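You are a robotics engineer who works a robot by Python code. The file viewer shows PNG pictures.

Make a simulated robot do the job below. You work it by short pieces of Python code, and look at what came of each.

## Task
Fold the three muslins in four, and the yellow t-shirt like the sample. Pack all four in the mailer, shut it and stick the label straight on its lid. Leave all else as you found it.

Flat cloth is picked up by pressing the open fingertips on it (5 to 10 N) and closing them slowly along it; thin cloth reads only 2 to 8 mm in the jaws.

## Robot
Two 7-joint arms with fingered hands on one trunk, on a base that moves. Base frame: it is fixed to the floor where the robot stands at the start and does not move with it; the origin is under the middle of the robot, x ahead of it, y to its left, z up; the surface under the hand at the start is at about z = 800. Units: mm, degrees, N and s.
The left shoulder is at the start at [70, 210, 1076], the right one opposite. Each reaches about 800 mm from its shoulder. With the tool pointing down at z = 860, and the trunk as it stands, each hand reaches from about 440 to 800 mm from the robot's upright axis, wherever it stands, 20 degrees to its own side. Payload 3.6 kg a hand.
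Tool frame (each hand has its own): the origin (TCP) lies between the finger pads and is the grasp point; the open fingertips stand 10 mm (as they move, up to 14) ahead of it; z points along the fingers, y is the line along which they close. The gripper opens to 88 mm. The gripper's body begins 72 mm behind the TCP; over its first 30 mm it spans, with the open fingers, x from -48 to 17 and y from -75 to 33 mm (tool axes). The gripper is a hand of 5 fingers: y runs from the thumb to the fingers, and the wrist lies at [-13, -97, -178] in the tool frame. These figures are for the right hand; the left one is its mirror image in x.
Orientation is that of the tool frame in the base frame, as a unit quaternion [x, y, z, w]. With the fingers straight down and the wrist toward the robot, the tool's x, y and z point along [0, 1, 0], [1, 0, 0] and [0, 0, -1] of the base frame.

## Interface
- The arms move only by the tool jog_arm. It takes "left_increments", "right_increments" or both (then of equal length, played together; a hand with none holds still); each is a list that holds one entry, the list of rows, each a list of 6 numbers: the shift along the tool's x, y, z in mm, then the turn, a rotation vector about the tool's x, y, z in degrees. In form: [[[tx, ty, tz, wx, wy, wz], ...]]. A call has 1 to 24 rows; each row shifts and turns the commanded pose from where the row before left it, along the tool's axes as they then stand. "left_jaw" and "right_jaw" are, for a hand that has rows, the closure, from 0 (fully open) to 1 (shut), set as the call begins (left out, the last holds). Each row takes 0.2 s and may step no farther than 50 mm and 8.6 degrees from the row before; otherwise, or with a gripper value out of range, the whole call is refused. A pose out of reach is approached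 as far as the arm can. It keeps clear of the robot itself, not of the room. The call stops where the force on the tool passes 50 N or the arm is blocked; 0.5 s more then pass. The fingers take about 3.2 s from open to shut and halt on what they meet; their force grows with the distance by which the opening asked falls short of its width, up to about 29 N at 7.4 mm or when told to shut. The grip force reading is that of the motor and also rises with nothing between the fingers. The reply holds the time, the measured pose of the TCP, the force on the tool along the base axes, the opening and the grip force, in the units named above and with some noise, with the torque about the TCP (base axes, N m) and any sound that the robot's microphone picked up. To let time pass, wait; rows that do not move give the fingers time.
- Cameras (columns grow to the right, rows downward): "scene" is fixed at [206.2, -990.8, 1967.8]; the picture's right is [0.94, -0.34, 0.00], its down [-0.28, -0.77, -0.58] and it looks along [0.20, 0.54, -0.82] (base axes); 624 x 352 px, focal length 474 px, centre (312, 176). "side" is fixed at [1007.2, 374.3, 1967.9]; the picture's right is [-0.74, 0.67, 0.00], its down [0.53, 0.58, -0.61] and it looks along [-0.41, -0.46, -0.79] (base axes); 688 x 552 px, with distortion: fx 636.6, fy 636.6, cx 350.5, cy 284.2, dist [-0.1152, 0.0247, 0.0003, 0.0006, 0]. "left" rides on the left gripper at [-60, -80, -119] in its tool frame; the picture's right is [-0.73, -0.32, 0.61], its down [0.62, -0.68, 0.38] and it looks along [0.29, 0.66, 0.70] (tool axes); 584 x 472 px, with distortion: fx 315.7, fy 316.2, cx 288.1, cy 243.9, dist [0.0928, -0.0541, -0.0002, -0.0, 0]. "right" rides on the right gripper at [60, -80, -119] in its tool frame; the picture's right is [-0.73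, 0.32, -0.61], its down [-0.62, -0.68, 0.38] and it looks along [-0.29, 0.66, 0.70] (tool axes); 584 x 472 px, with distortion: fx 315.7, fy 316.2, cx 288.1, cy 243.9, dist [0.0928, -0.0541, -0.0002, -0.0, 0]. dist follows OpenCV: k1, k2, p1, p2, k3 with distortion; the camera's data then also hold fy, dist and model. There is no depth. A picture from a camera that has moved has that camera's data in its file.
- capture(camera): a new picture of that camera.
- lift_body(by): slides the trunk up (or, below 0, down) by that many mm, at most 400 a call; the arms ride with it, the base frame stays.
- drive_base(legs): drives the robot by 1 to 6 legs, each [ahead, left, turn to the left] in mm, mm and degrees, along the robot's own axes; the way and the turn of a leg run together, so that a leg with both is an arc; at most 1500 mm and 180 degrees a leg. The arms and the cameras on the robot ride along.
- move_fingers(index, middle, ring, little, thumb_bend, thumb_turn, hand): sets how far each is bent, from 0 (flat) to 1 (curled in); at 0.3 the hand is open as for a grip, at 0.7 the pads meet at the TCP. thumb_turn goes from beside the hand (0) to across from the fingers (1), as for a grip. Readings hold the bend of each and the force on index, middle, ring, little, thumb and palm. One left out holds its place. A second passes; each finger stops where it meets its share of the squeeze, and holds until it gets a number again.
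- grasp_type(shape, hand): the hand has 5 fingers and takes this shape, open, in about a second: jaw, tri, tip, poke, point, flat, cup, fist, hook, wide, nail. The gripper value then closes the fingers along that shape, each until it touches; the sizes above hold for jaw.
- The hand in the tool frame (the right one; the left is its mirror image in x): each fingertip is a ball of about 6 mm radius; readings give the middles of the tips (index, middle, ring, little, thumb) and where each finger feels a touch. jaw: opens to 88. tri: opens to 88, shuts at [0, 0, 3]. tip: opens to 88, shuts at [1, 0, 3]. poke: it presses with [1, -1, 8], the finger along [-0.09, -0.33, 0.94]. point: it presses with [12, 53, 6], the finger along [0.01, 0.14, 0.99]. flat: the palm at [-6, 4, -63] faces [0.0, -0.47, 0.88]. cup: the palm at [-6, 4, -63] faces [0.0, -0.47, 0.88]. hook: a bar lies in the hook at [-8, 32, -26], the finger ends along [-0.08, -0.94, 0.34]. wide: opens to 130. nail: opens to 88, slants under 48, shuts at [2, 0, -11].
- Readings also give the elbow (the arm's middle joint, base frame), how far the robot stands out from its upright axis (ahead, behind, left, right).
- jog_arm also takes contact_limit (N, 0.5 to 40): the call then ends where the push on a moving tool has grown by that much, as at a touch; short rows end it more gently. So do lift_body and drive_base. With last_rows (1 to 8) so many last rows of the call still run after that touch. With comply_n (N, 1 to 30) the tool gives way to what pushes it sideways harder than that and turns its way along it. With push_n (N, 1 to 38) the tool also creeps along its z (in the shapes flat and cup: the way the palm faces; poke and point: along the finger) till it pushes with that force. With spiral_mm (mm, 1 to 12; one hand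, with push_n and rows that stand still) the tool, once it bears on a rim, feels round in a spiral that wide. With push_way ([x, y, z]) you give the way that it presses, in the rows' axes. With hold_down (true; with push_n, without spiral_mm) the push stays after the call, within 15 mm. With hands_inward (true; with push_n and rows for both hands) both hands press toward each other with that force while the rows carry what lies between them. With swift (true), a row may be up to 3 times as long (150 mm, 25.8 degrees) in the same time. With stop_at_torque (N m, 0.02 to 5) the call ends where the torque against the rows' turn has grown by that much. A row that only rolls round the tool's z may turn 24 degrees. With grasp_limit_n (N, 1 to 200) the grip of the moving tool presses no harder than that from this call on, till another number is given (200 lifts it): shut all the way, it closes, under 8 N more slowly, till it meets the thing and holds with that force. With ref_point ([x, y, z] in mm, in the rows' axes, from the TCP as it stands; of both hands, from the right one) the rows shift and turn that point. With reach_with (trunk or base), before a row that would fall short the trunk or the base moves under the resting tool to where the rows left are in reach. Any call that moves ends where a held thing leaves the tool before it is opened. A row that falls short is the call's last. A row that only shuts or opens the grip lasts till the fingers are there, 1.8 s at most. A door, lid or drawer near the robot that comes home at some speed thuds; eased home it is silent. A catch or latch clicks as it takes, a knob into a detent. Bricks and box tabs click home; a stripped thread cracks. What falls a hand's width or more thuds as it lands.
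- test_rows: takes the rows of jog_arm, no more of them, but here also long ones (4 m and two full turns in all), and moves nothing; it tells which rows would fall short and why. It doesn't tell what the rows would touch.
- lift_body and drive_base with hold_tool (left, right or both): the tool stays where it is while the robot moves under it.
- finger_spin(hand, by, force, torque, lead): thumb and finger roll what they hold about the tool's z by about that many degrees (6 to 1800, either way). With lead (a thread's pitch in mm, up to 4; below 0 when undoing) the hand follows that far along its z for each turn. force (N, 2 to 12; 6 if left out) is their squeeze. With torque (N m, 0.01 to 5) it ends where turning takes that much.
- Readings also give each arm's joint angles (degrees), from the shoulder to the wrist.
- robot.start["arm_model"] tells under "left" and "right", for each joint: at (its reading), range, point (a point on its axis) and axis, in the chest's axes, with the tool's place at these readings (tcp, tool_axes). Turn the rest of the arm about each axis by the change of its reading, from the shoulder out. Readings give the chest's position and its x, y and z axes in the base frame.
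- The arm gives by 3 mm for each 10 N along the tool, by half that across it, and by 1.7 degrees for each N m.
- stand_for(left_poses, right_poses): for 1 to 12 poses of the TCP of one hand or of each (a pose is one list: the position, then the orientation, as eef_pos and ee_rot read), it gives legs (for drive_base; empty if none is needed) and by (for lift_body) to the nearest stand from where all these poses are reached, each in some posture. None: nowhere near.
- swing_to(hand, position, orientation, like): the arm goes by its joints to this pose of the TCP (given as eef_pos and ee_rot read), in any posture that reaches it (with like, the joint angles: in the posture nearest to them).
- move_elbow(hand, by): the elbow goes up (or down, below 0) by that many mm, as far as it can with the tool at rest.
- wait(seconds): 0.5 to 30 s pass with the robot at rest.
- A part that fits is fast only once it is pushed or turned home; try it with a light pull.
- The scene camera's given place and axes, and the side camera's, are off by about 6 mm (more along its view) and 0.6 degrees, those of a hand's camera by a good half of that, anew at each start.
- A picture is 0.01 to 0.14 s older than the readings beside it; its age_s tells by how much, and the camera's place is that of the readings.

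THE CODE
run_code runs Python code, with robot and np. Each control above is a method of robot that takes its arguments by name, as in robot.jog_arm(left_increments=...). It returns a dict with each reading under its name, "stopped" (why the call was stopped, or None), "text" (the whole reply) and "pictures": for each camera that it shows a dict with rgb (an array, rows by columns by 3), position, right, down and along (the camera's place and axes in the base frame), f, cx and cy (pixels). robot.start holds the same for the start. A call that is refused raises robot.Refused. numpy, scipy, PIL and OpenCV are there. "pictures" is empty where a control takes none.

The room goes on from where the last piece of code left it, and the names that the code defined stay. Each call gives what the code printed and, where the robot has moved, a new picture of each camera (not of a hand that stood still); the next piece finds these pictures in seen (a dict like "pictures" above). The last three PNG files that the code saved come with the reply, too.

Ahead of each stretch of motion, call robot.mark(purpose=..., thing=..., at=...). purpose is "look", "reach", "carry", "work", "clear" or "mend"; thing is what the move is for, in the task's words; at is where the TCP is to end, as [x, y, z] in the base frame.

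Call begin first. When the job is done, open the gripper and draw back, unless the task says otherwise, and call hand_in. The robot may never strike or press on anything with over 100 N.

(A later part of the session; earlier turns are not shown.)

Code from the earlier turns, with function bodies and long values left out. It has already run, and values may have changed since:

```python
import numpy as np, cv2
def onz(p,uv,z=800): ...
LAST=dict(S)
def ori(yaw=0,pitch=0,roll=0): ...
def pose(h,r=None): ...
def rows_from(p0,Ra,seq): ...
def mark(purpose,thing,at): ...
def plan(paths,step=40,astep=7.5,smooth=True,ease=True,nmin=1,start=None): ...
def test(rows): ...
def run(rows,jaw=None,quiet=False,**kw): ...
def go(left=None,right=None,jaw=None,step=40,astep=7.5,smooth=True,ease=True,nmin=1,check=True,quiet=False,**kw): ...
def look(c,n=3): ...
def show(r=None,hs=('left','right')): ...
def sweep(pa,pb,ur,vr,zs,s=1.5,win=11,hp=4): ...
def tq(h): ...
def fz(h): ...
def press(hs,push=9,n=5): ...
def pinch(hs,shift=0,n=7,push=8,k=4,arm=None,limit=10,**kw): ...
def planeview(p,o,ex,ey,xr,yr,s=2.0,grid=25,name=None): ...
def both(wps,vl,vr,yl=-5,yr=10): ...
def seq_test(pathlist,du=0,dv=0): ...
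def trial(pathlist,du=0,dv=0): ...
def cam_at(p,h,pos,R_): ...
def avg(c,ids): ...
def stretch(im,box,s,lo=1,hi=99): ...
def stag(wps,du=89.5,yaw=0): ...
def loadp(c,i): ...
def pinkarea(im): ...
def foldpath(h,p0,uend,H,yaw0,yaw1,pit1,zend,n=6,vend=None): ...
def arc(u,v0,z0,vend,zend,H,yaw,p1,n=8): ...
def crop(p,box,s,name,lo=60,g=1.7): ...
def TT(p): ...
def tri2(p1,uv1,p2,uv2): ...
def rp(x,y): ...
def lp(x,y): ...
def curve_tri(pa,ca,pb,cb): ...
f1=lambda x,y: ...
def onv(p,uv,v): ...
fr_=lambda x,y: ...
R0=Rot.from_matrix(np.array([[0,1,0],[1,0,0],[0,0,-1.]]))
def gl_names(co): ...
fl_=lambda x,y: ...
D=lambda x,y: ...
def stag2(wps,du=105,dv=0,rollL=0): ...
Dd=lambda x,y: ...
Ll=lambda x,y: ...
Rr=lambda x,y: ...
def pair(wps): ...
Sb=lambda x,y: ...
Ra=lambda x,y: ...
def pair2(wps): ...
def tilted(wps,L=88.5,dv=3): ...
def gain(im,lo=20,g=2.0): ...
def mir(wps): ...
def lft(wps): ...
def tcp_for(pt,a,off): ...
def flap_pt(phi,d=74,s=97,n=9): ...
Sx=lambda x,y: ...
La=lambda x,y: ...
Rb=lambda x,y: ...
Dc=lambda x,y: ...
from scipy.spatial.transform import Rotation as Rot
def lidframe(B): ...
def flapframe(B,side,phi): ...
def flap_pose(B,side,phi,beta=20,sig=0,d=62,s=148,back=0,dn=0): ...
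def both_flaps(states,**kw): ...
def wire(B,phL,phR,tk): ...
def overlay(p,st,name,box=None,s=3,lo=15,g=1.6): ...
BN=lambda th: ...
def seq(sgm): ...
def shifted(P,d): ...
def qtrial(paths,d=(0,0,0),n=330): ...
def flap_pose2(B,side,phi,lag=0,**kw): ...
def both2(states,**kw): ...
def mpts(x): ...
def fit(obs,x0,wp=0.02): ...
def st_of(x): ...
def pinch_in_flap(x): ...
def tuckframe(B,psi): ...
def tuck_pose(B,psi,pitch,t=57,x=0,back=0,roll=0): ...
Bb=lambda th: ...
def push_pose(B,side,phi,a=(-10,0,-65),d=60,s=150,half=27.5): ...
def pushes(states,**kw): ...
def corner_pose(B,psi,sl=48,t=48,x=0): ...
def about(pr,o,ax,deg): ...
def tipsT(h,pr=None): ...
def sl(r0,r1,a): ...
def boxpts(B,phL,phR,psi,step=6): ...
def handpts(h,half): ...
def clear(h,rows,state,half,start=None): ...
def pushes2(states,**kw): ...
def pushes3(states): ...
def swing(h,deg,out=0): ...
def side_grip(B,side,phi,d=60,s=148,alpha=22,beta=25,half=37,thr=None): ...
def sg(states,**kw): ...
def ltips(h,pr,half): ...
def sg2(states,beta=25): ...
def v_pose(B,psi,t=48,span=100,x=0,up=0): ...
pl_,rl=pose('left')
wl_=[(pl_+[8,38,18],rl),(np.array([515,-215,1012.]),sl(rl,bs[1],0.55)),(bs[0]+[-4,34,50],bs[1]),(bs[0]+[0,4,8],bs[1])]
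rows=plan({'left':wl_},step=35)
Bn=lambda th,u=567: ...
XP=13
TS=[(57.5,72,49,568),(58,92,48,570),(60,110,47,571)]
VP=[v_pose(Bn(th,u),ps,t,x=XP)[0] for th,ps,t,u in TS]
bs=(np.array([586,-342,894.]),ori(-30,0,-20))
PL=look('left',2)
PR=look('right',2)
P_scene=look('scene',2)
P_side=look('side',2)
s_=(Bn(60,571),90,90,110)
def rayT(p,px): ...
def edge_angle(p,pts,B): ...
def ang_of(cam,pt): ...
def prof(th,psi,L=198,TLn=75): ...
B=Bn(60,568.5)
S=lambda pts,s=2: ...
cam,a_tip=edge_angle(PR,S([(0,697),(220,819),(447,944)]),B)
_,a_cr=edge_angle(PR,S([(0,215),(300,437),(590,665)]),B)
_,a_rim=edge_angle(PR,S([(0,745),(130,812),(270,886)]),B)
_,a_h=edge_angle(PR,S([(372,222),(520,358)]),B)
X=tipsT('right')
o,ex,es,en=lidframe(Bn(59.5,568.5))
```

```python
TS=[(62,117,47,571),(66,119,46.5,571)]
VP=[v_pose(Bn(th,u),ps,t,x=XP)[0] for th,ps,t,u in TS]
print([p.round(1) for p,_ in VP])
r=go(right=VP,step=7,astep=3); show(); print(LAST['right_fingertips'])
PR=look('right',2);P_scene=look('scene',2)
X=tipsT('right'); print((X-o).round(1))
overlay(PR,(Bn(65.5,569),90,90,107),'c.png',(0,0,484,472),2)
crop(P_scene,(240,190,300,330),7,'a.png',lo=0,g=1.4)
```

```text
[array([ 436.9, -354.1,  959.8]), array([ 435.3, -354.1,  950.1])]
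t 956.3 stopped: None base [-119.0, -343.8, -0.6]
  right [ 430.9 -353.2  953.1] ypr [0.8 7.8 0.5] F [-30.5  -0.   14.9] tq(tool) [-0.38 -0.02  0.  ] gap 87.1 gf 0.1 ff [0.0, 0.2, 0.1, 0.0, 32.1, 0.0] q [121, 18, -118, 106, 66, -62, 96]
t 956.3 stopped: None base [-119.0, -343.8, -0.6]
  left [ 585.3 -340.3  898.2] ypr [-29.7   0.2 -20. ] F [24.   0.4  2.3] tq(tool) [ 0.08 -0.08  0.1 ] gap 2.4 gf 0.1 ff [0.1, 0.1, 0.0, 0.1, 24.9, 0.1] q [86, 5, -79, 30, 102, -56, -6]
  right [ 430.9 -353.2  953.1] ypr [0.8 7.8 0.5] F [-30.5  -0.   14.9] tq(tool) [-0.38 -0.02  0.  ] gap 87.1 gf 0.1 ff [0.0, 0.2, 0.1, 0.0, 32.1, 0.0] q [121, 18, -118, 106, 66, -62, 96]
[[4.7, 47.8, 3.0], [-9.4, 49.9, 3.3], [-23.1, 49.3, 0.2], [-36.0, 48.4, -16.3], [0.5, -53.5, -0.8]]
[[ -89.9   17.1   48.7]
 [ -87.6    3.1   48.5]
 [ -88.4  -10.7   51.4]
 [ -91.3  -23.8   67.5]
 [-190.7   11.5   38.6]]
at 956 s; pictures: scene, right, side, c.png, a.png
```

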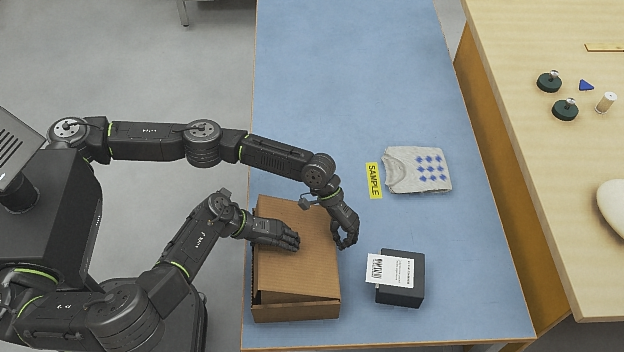

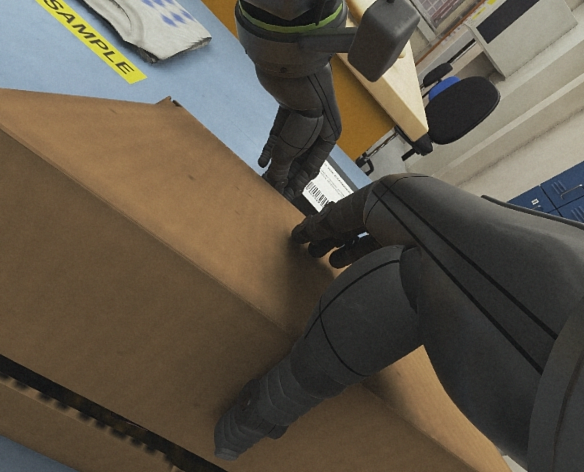

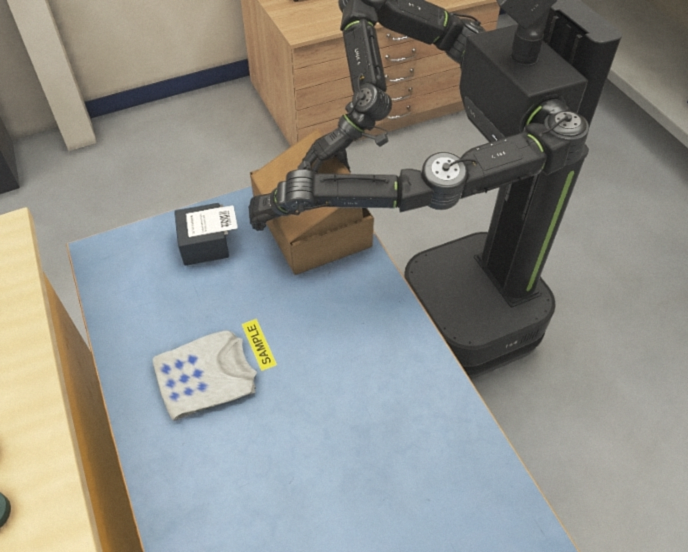

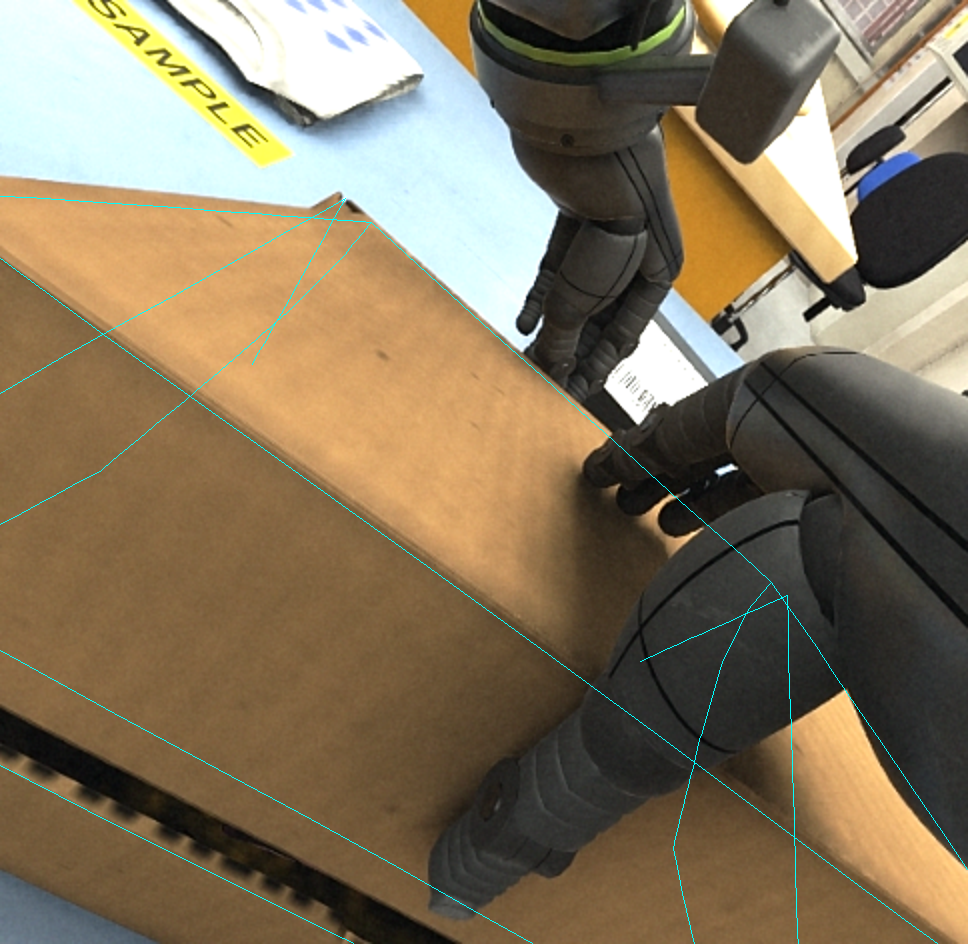

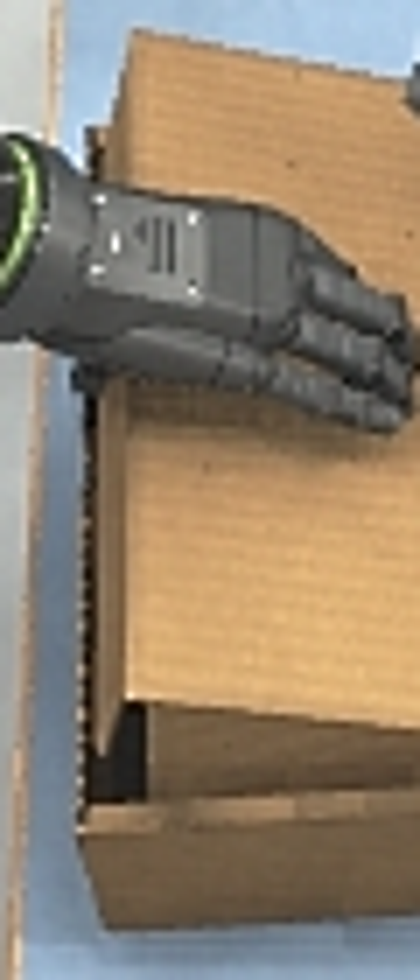

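```python
B=Bn(65,571)
cam,a_tip=edge_angle(PR,S([(0,708),(230,825),(460,944)]),B); _,a_cr=edge_angle(PR,S([(0,232),(300,452),(585,670)]),B); _,a_rim=edge_angle(PR,S([(0,750),(150,825),(300,903)]),B); _,a_h=edge_angle(PR,S([(362,212),(522,350)]),B)
print(cam,a_tip,a_cr,a_rim,a_h,'model rim',ang_of(cam,(-200,0)),'hinge',ang_of(cam,(0,0)))
for th in (63,64,65,66):
    print(th,[ (ps,round(float(ang_of(cam,prof(th,ps)[1])),1),prof(th,ps)[1].round(0).tolist()) for ps in (100,102,104,106)],'crease',round(ang_of(cam,prof(th,98,199.5)[0]),1))
PR=look('right',4)
crop(PR,(0,320,260,472),4,'a.png',lo=0,g=2.2)
P_side=look('side',3)
crop(P_side,(310,130,390,260),8,'b.png',lo=0,g=1.6)
```

```text
(np.float64(-234.31385683109733), np.float64(151.79999999999995)) [14.15830675 14.28363045 14.43604284] [38.81546175 38.73983692 38.12029716] [12.23954068 12.2881718  12.1639364 ] [56.96606077 57.41356906] model rim 12.737440837047192 hinge 57.06285571283725
63 [(100, 15.1, [-198.0, 18.0]), (102, 16.0, [-196.0, 17.0]), (104, 16.9, [-193.0, 17.0]), (106, 17.8, [-191.0, 16.0])] crease 42.7
64 [(100, 14.6, [-199.0, 15.0]), (102, 15.5, [-196.0, 14.0]), (104, 16.4, [-194.0, 13.0]), (106, 17.3, [-191.0, 13.0])] crease 40.5
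65 [(100, 14.2, [-199.0, 11.0]), (102, 15.1, [-196.0, 11.0]), (104, 16.0, [-194.0, 10.0]), (106, 16.9, [-191.0, 10.0])] crease 38.4
66 [(100, 13.8, [-199.0, 8.0]), (102, 14.7, [-196.0, 7.0]), (104, 15.6, [-194.0, 7.0]), (106, 16.5, [-191.0, 6.0])] crease 36.4
at 956 s; pictures: a.png, b.png
```

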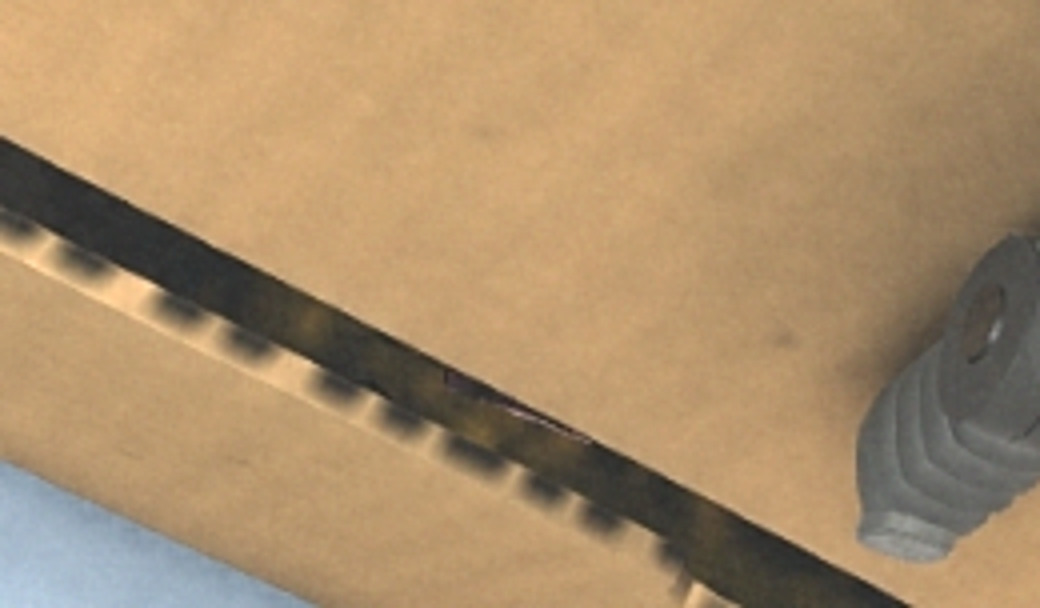

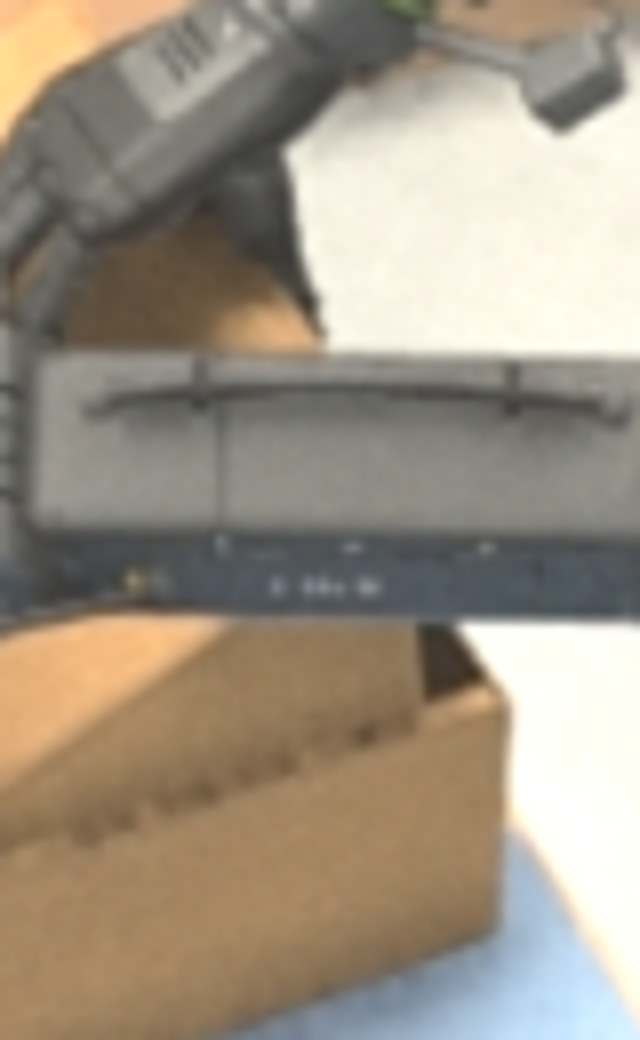

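```python
p0,r0=pose('right'); o,ex,es,en=lidframe(Bn(65,571))
def cmd(th,ps,t): return v_pose(Bn(th,571),ps,t,x=XP)[0]
c0=cmd(66,119,46.5)
print('deflection',(p0-c0[0]).round(1))
# rows are relative to the commanded pose: turn that about the hinge
rows={'right':rows_from(c0[0],c0[1],[about(c0,o,ex,-a) for a in (1.2,2.5,3.8,5)])}
print(np.round(rows['right'],2))
```

```text
deflection [-4.4  0.9  3. ]
[[-0.   -1.21  2.71 -1.2   0.    0.  ]
 [ 0.   -1.31  2.94 -1.3   0.    0.  ]
 [-0.   -1.31  2.94 -1.3   0.    0.  ]
 [ 0.   -1.21  2.71 -1.2   0.   -0.  ]]
at 956 s; pictures: none, as the robot has not moved
```

```python
mark('work','mailer lid',about(c0,o,ex,-8)[0])
r=run(rows); show(); 
X=tipsT('right'); print((X-o).round(1))
PR=look('right',3);P_scene=look('scene',2)
crop(PR,(0,320,260,472),4,'a.png',lo=0,g=2.2)
crop(P_scene,(240,190,300,330),7,'b.png',lo=0,g=1.4)
```

```text
t 957.9 stopped: None base [-119.0, -343.8, -0.6]
  right [ 427.3 -353.1  940.8] ypr [ 0.9 12.9  0.3] F [-32.4  -0.7  12.8] tq(tool) [-0.38 -0.01 -0.02] gap 87.1 gf 0.1 ff [0.0, 0.0, 0.1, 0.0, 33.2, 0.1] q [120, 18, -120, 110, 56, -64, 105]
t 957.9 stopped: None base [-119.0, -343.8, -0.6]
  left [ 586.6 -339.8  897.7] ypr [-29.7   0.1 -20. ] F [28.9  0.7  1.4] tq(tool) [ 0.09 -0.13  0.1 ] gap 4.9 gf 0.0 ff [0.0, 0.1, 0.0, 0.1, 28.7, 0.0] q [86, 5, -79, 29, 102, -56, -6]
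  right [ 427.3 -353.1  940.8] ypr [ 0.9 12.9  0.3] F [-32.4  -0.7  12.8] tq(tool) [-0.38 -0.01 -0.02] gap 87.1 gf 0.1 ff [0.0, 0.0, 0.1, 0.0, 33.2, 0.1] q [120, 18, -120, 110, 56, -64, 105]
[[ -96.5   17.3   40.6]
 [ -94.2    3.2   40.7]
 [ -95.2  -10.5   43.5]
 [ -99.6  -23.5   59.4]
 [-200.8    9.6   22.1]]
at 958 s; pictures: scene, right, side, a.png, b.png
```

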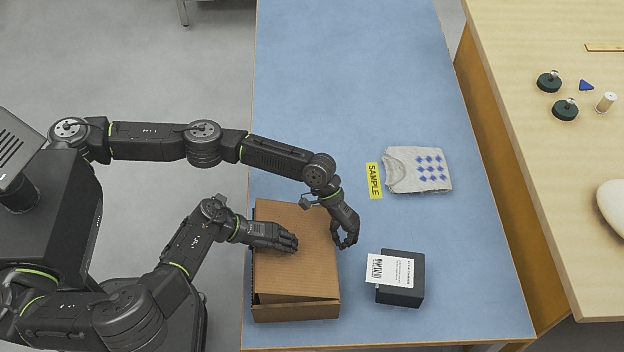

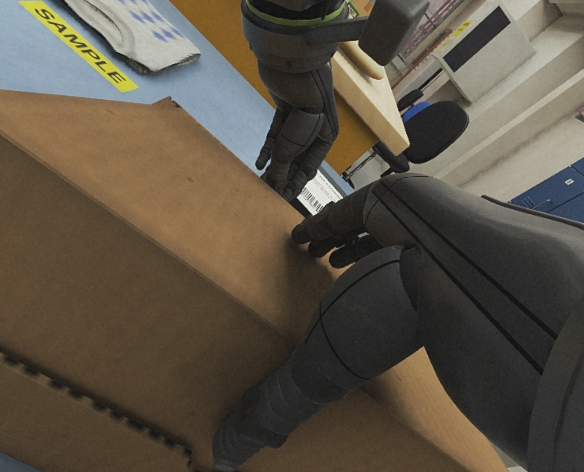

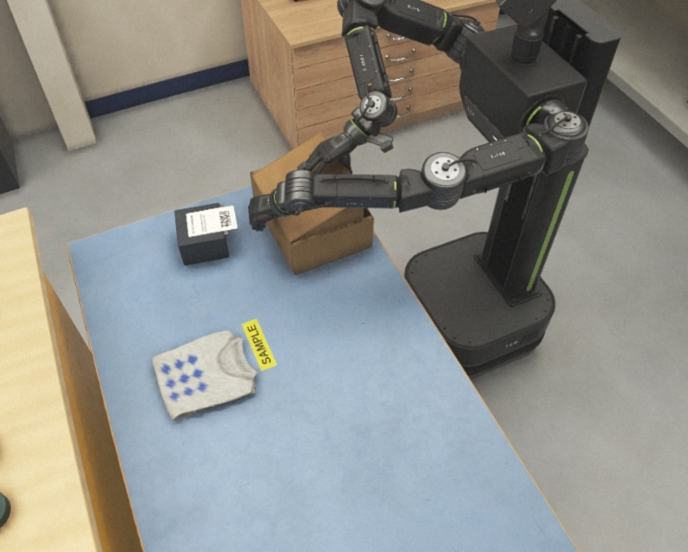

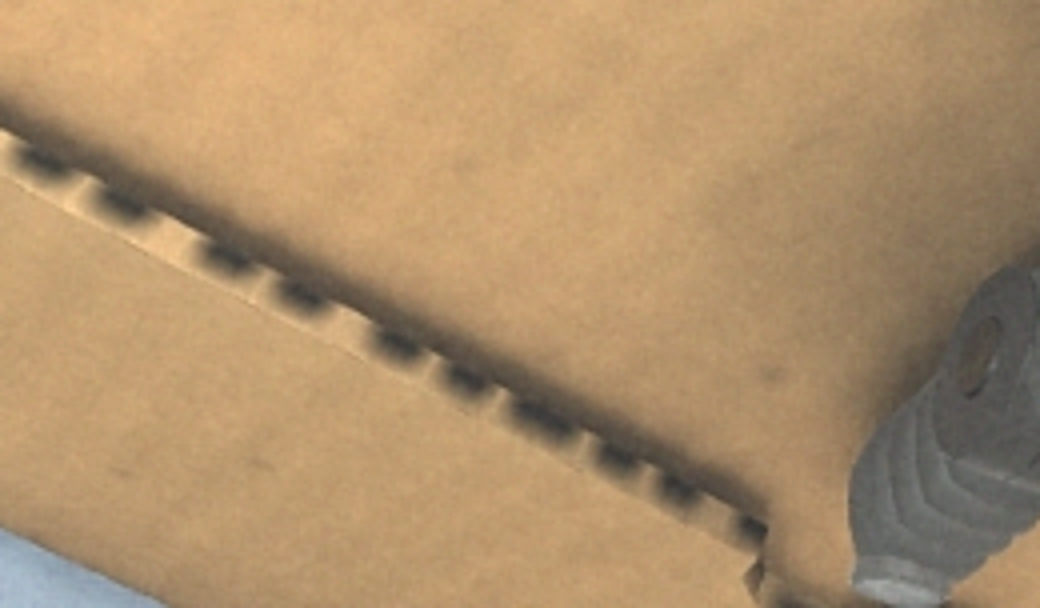

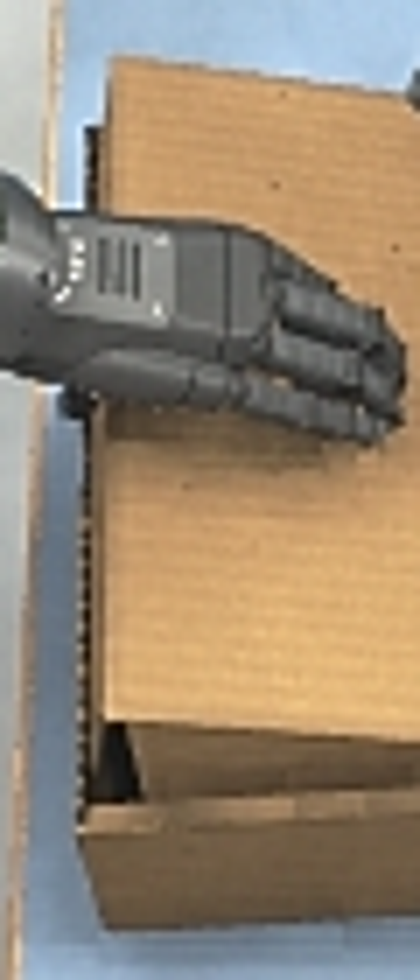

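```python
def compose(pr,rows):
    p,r_=np.array(pr[0],float),pr[1]
    for row in rows: p=p+r_.apply(row[:3]); r_=r_*Rot.from_rotvec(np.radians(row[3:]))
    return p,r_
m1=(np.array([430.1,-353.3,969.1]),ori(1.1,3.2,0.1))
cc=compose(cmd(60,110,47),rows_from(m1[0],m1[1],[c0])); cc=compose(cc,rows['right'])
print('commanded',cc[0].round(1),(cc[1]*R0.inv()).as_euler('ZYX',degrees=True).round(1),'measured',pose('right')[0].round(1))
def lid_press(B,s,pitch,x=0,n=7.5):
    o,ex,es,en=lidframe(B); r_=ori(B[2],pitch,0)
    return (o+s*es+n*en+x*ex-r_.apply([-2,49,3.1]),r_)
LP=[(73.5,112,11),(75,123,2),(81,125,-7),(87,125,-11)]
W_=[lid_press(Bn(th,570.5),s,pi,x=11) for th,s,pi in LP]
for pr,(th,s,pi) in zip(W_,LP): print(th,pr[0].round(1),'thumb',(pr[0]+pr[1].apply([0,-50,1])-o).round(0))
rows2=plan({'right':W_},step=7,astep=3,start={'right':cc}); print(len(rows2['right']),test(rows2))
```

```text
commanded [ 435.1 -355.1  935.9] [  0.7 -12.1  -0.1] measured [ 427.3 -353.1  940.8]
73.5 [ 416.4 -354.4  940.7] thumb [-204.   10.   22.]
75 [ 404.4 -354.6  948.5] thumb [-217.   10.   38.]
81 [ 399.8 -354.7  944. ] thumb [-221.   10.   41.]
87 [ 398.4 -354.7  934.4] thumb [-222.   10.   35.]
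12 True
at 958 s; pictures: scene, side
```

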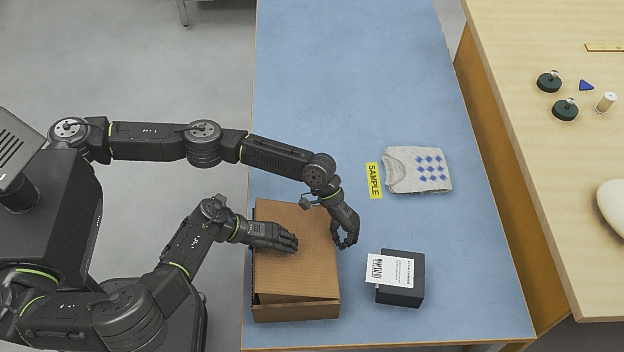

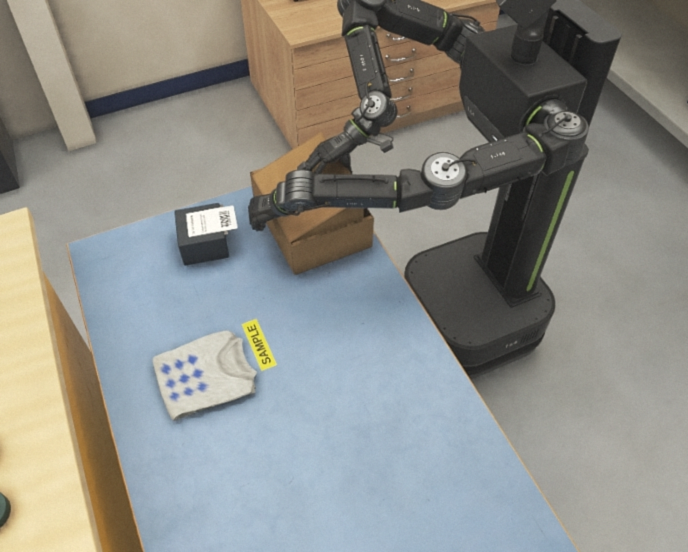

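```python
mark('work','mailer lid',W_[-1][0])
r=run(rows2); show()
X=tipsT('right'); print((X-o).round(1))
PR=look('right',3);P_scene=look('scene',2);P_side=look('side',2);PL=look('left',2)
s_=(Bn(86,569),90,90,93)
overlay(P_scene,s_,'a.png',(220,160,410,345),4.5)
overlay(PL,s_,'b.png',(100,0,584,472),2)
overlay(PR,s_,'c.png',(0,0,484,472),2)
```

```text
t 960.9 stopped: None base [-119.0, -343.8, -0.6]
  right [ 403.9 -353.1  956.5] ypr [ 1.  -4.8  0.1] F [ 3.6 -0.7 47.8] tq(tool) [-3.12 -0.53  0.11] gap 79.8 gf 0.1 ff [8.4, 38.9, 1.8, 0.0, 3.0, 0.0] q [120, 19, -115, 102, 83, -65, 84]
t 960.9 stopped: None base [-119.0, -343.8, -0.6]
  left [ 581.1 -341.5  896. ] ypr [-29.7   0.2 -20. ] F [-1.3  0.9  0.1] tq(tool) [-0.15  0.03 -0.03] gap 3.8 gf 0.0 ff [0.0, 0.0, 0.0, 0.0, 0.1, 0.0] q [85, 6, -79, 32, 101, -56, -4]
  right [ 403.9 -353.1  956.5] ypr [ 1.  -4.8  0.1] F [ 3.6 -0.7 47.8] tq(tool) [-3.12 -0.53  0.11] gap 79.8 gf 0.1 ff [8.4, 38.9, 1.8, 0.0, 3.0, 0.0] q [120, 19, -115, 102, 83, -65, 84]
[[-116.    18.2   44.1]
 [-112.7    2.8   43. ]
 [-117.6  -10.3   44.2]
 [-116.9  -23.3   60.6]
 [-215.3   10.2   51.4]]
at 962 s; pictures: scene, right, left, side, a.png, b.png, c.png
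```

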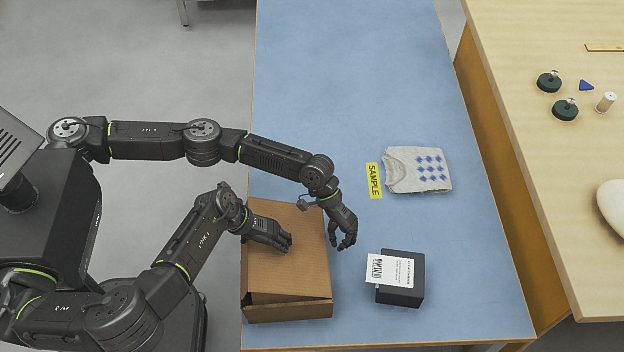

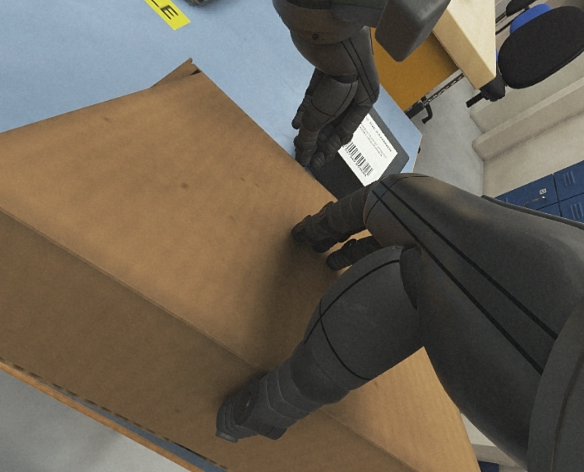

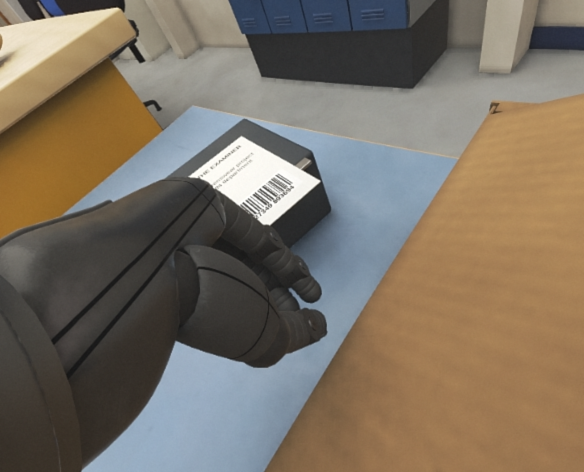

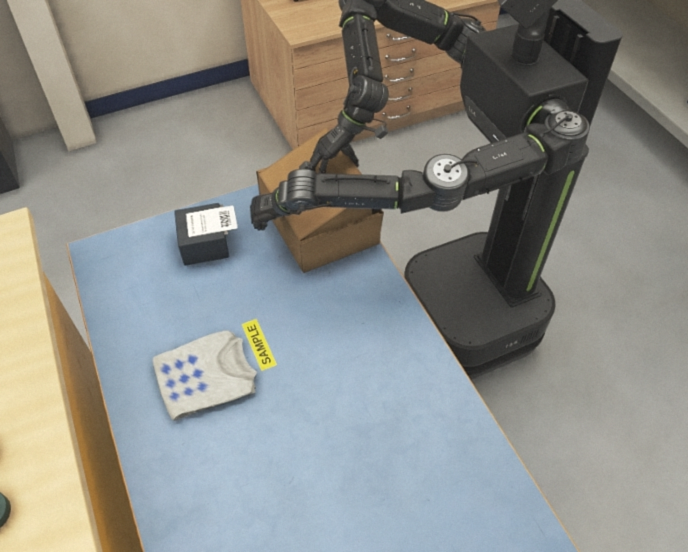

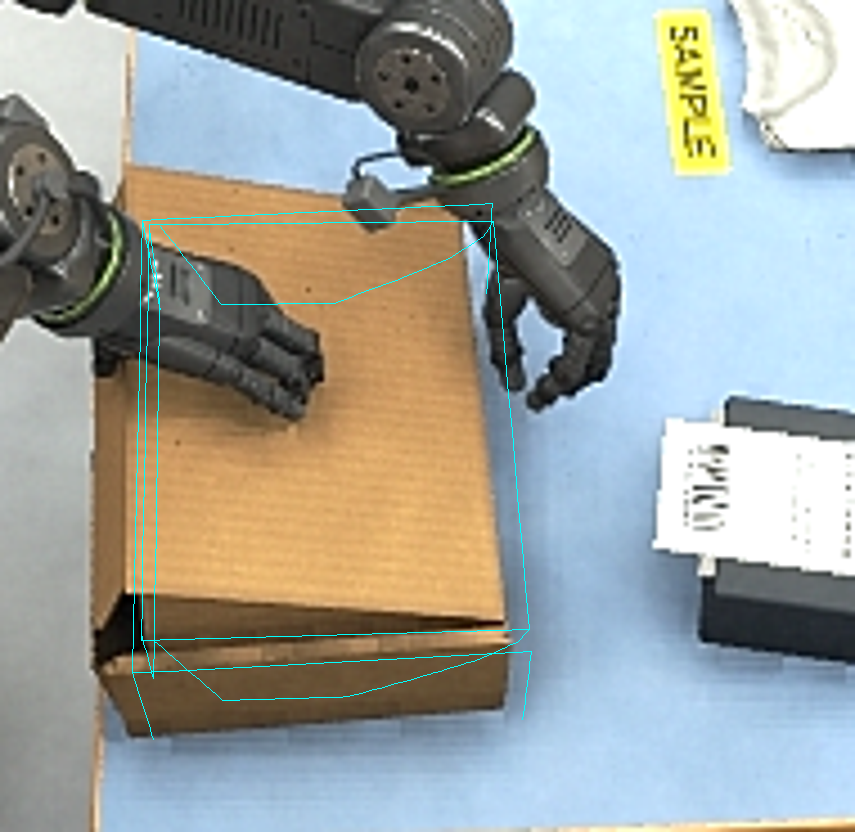

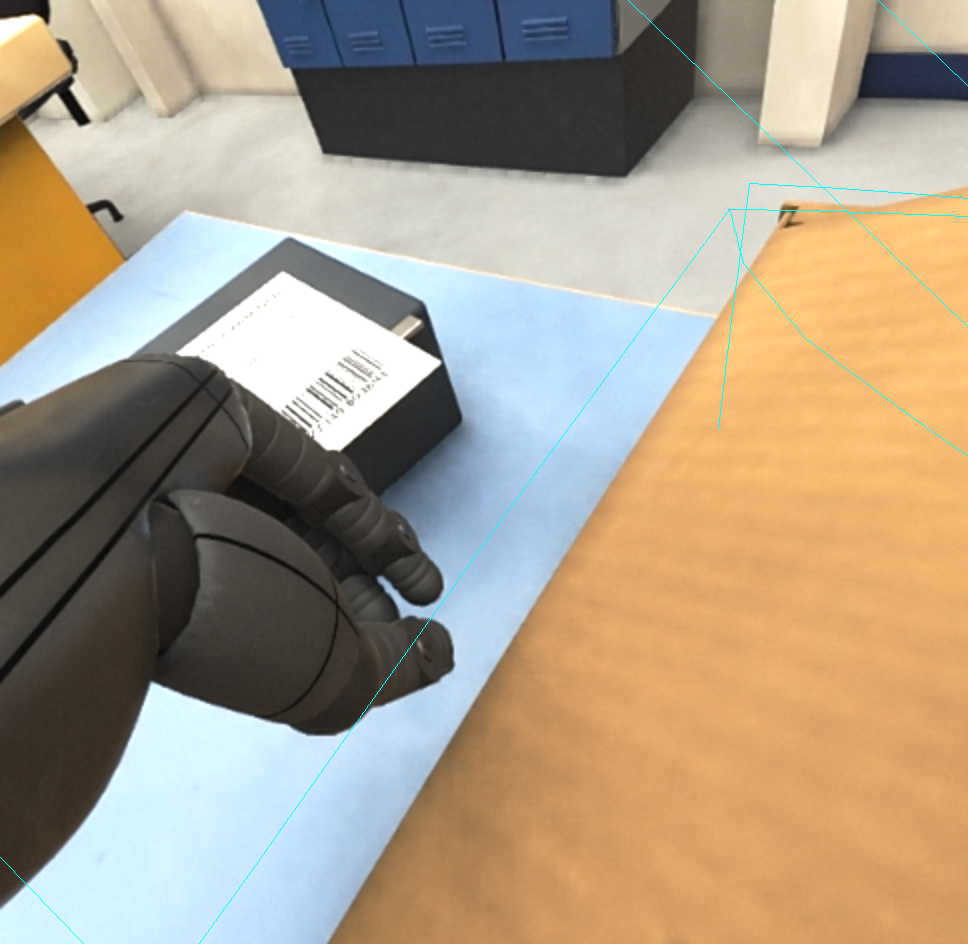

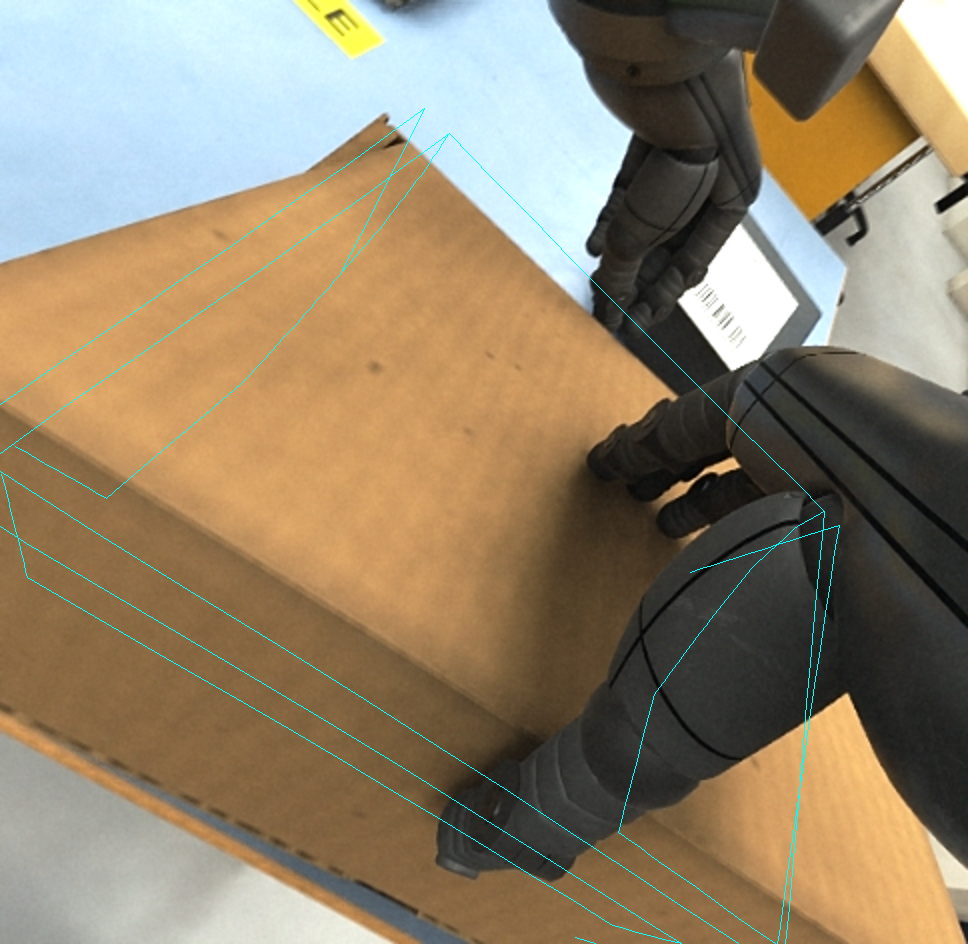

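```python
crop(PR,(0,320,260,472),4,'a.png',lo=0,g=2.2)
P_scene=look('scene',4);P_side=look('side',4)
crop(P_scene,(232,270,292,330),14,'b.png',lo=0,g=1.6)
crop(P_side,(330,190,400,260),12,'c.png',lo=0,g=1.6)
```

```text
at 965 s; pictures: a.png, b.png, c.png
```

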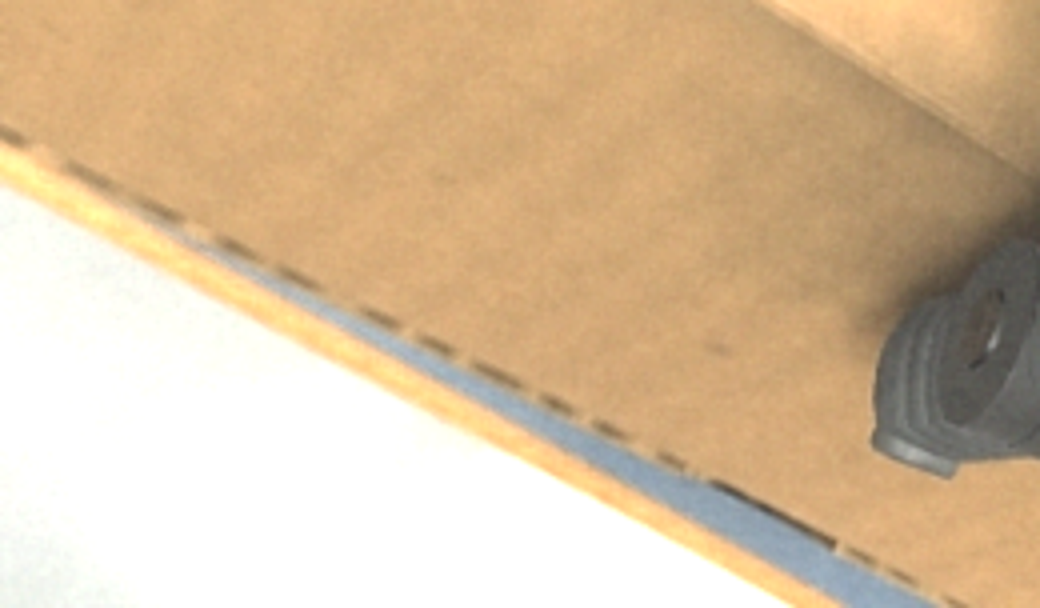

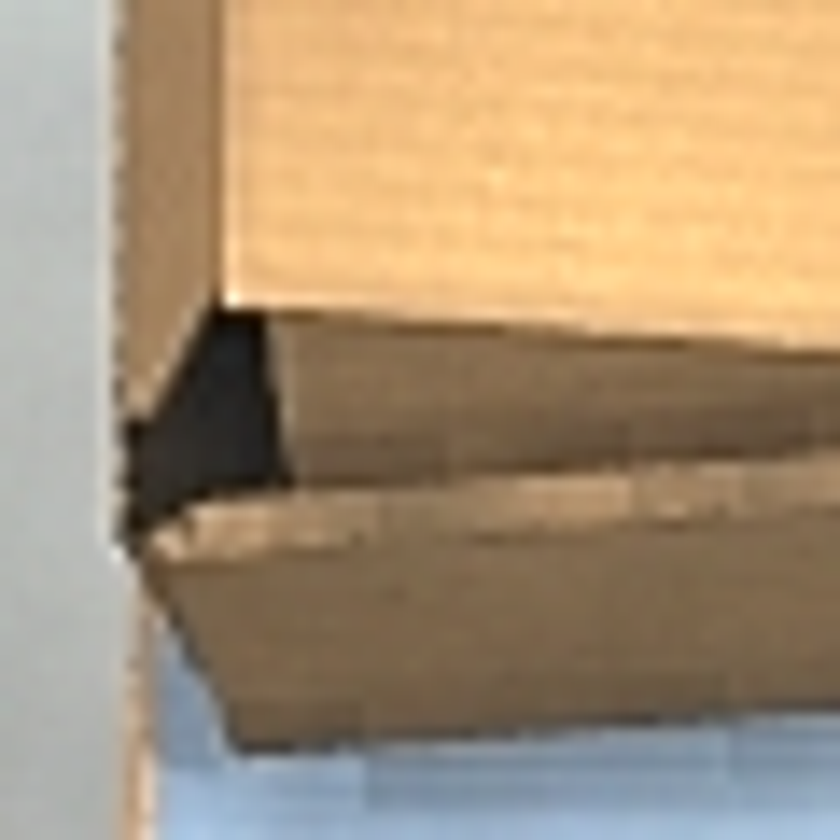

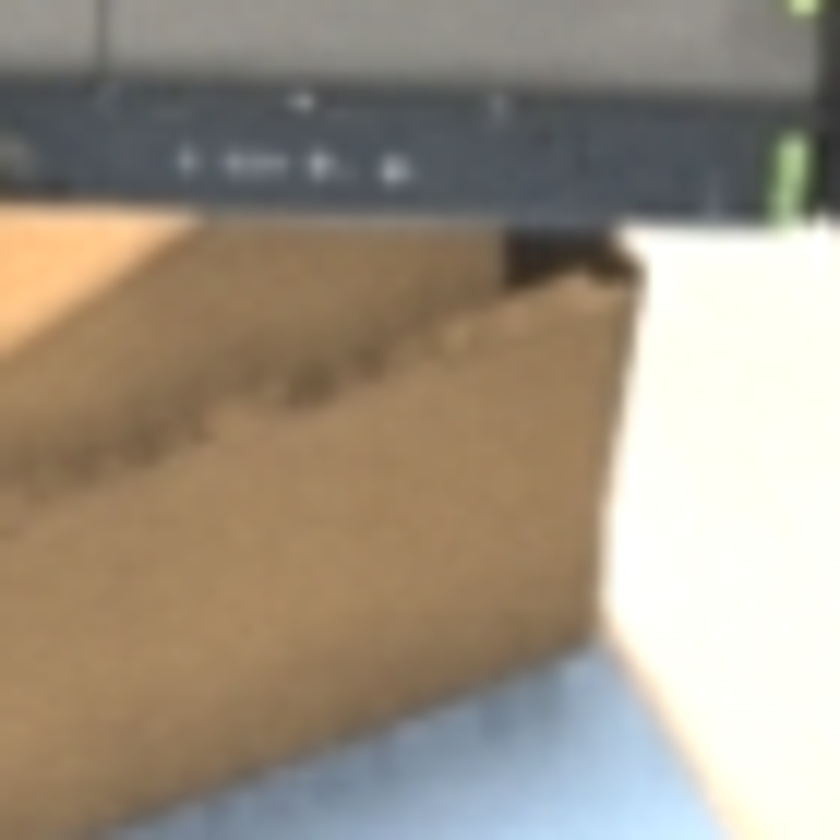

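```python
cc=compose(cc,rows2['right'])
U=[(np.array([402,-354.5,959.]),ori(0.9,-5.5,0)),v_pose(Bn(65,556),78,38,x=11)[0],v_pose(Bn(62,559),74,51,x=11)[0]]
for p,r_ in U: print(p.round(1),-(r_*R0.inv()).as_euler('ZYX',degrees=True)[1].round(1),'thumb',(p+r_.apply([0,-50,1])).round(0),'fingers',(p+r_.apply([0,49,3])).round(0))
rows3=plan({'right':U},step=7,astep=3,start={'right':cc}); print(len(rows3['right']),test(rows3))
mark('mend','mailer tuck flap',U[-1][0])
r=run(rows3,jaw=0); cc=compose(cc,rows3['right']); show()
PR=look('right',2);P_scene=look('scene',3);P_side=look('side',3);PL=look('left',2)
s_=(Bn(62,559),90,90,70)
overlay(P_scene,s_,'a.png',(210,160,400,345),4.5)
overlay(P_side,s_,'b.png',(230,110,420,290),4.5)
overlay(PR,s_,'c.png',(0,0,484,472),2)
```

```text
[ 402.  -354.5  959. ] -5.5 thumb [ 352. -355.  963.] fingers [ 450. -354.  951.]
[ 397.1 -356.5  968.8] 0.5 thumb [ 347. -357.  967.] fingers [ 446. -356.  966.]
[ 392.5 -356.6  976.3] 4.9 thumb [ 343. -357.  971.] fingers [ 442. -356.  977.]
9 True
t 970.2 stopped: None base [-119.0, -343.8, -0.6]
  right [ 392.1 -355.2  976.1] ypr [0.8 5.1 0.1] F [-0.9  0.8 -0.3] tq(tool) [-0.13 -0.08  0.07] gap 87.1 gf 0.1 ff [0.0, 0.1, 0.0, 0.1, 0.1, 0.0] q [126, 20, -116, 112, 72, -66, 97]
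t 970.2 stopped: None base [-119.0, -343.8, -0.6]
  left [ 584.8 -341.8  894.7] ypr [-29.6  -0.  -20. ] F [-1.5  0.7  0.1] tq(tool) [-0.14  0.03 -0.05] gap 3.8 gf 0.0 ff [0.1, 0.1, 0.0, 0.1, 0.1, 0.0] q [85, 7, -79, 33, 101, -56, -4]
  right [ 392.1 -355.2  976.1] ypr [0.8 5.1 0.1] F [-0.9  0.8 -0.3] tq(tool) [-0.13 -0.08  0.07] gap 87.1 gf 0.1 ff [0.0, 0.1, 0.0, 0.1, 0.1, 0.0] q [126, 20, -116, 112, 72, -66, 97]
at 970 s; pictures: scene, right, left, side, a.png, b.png, c.png
```

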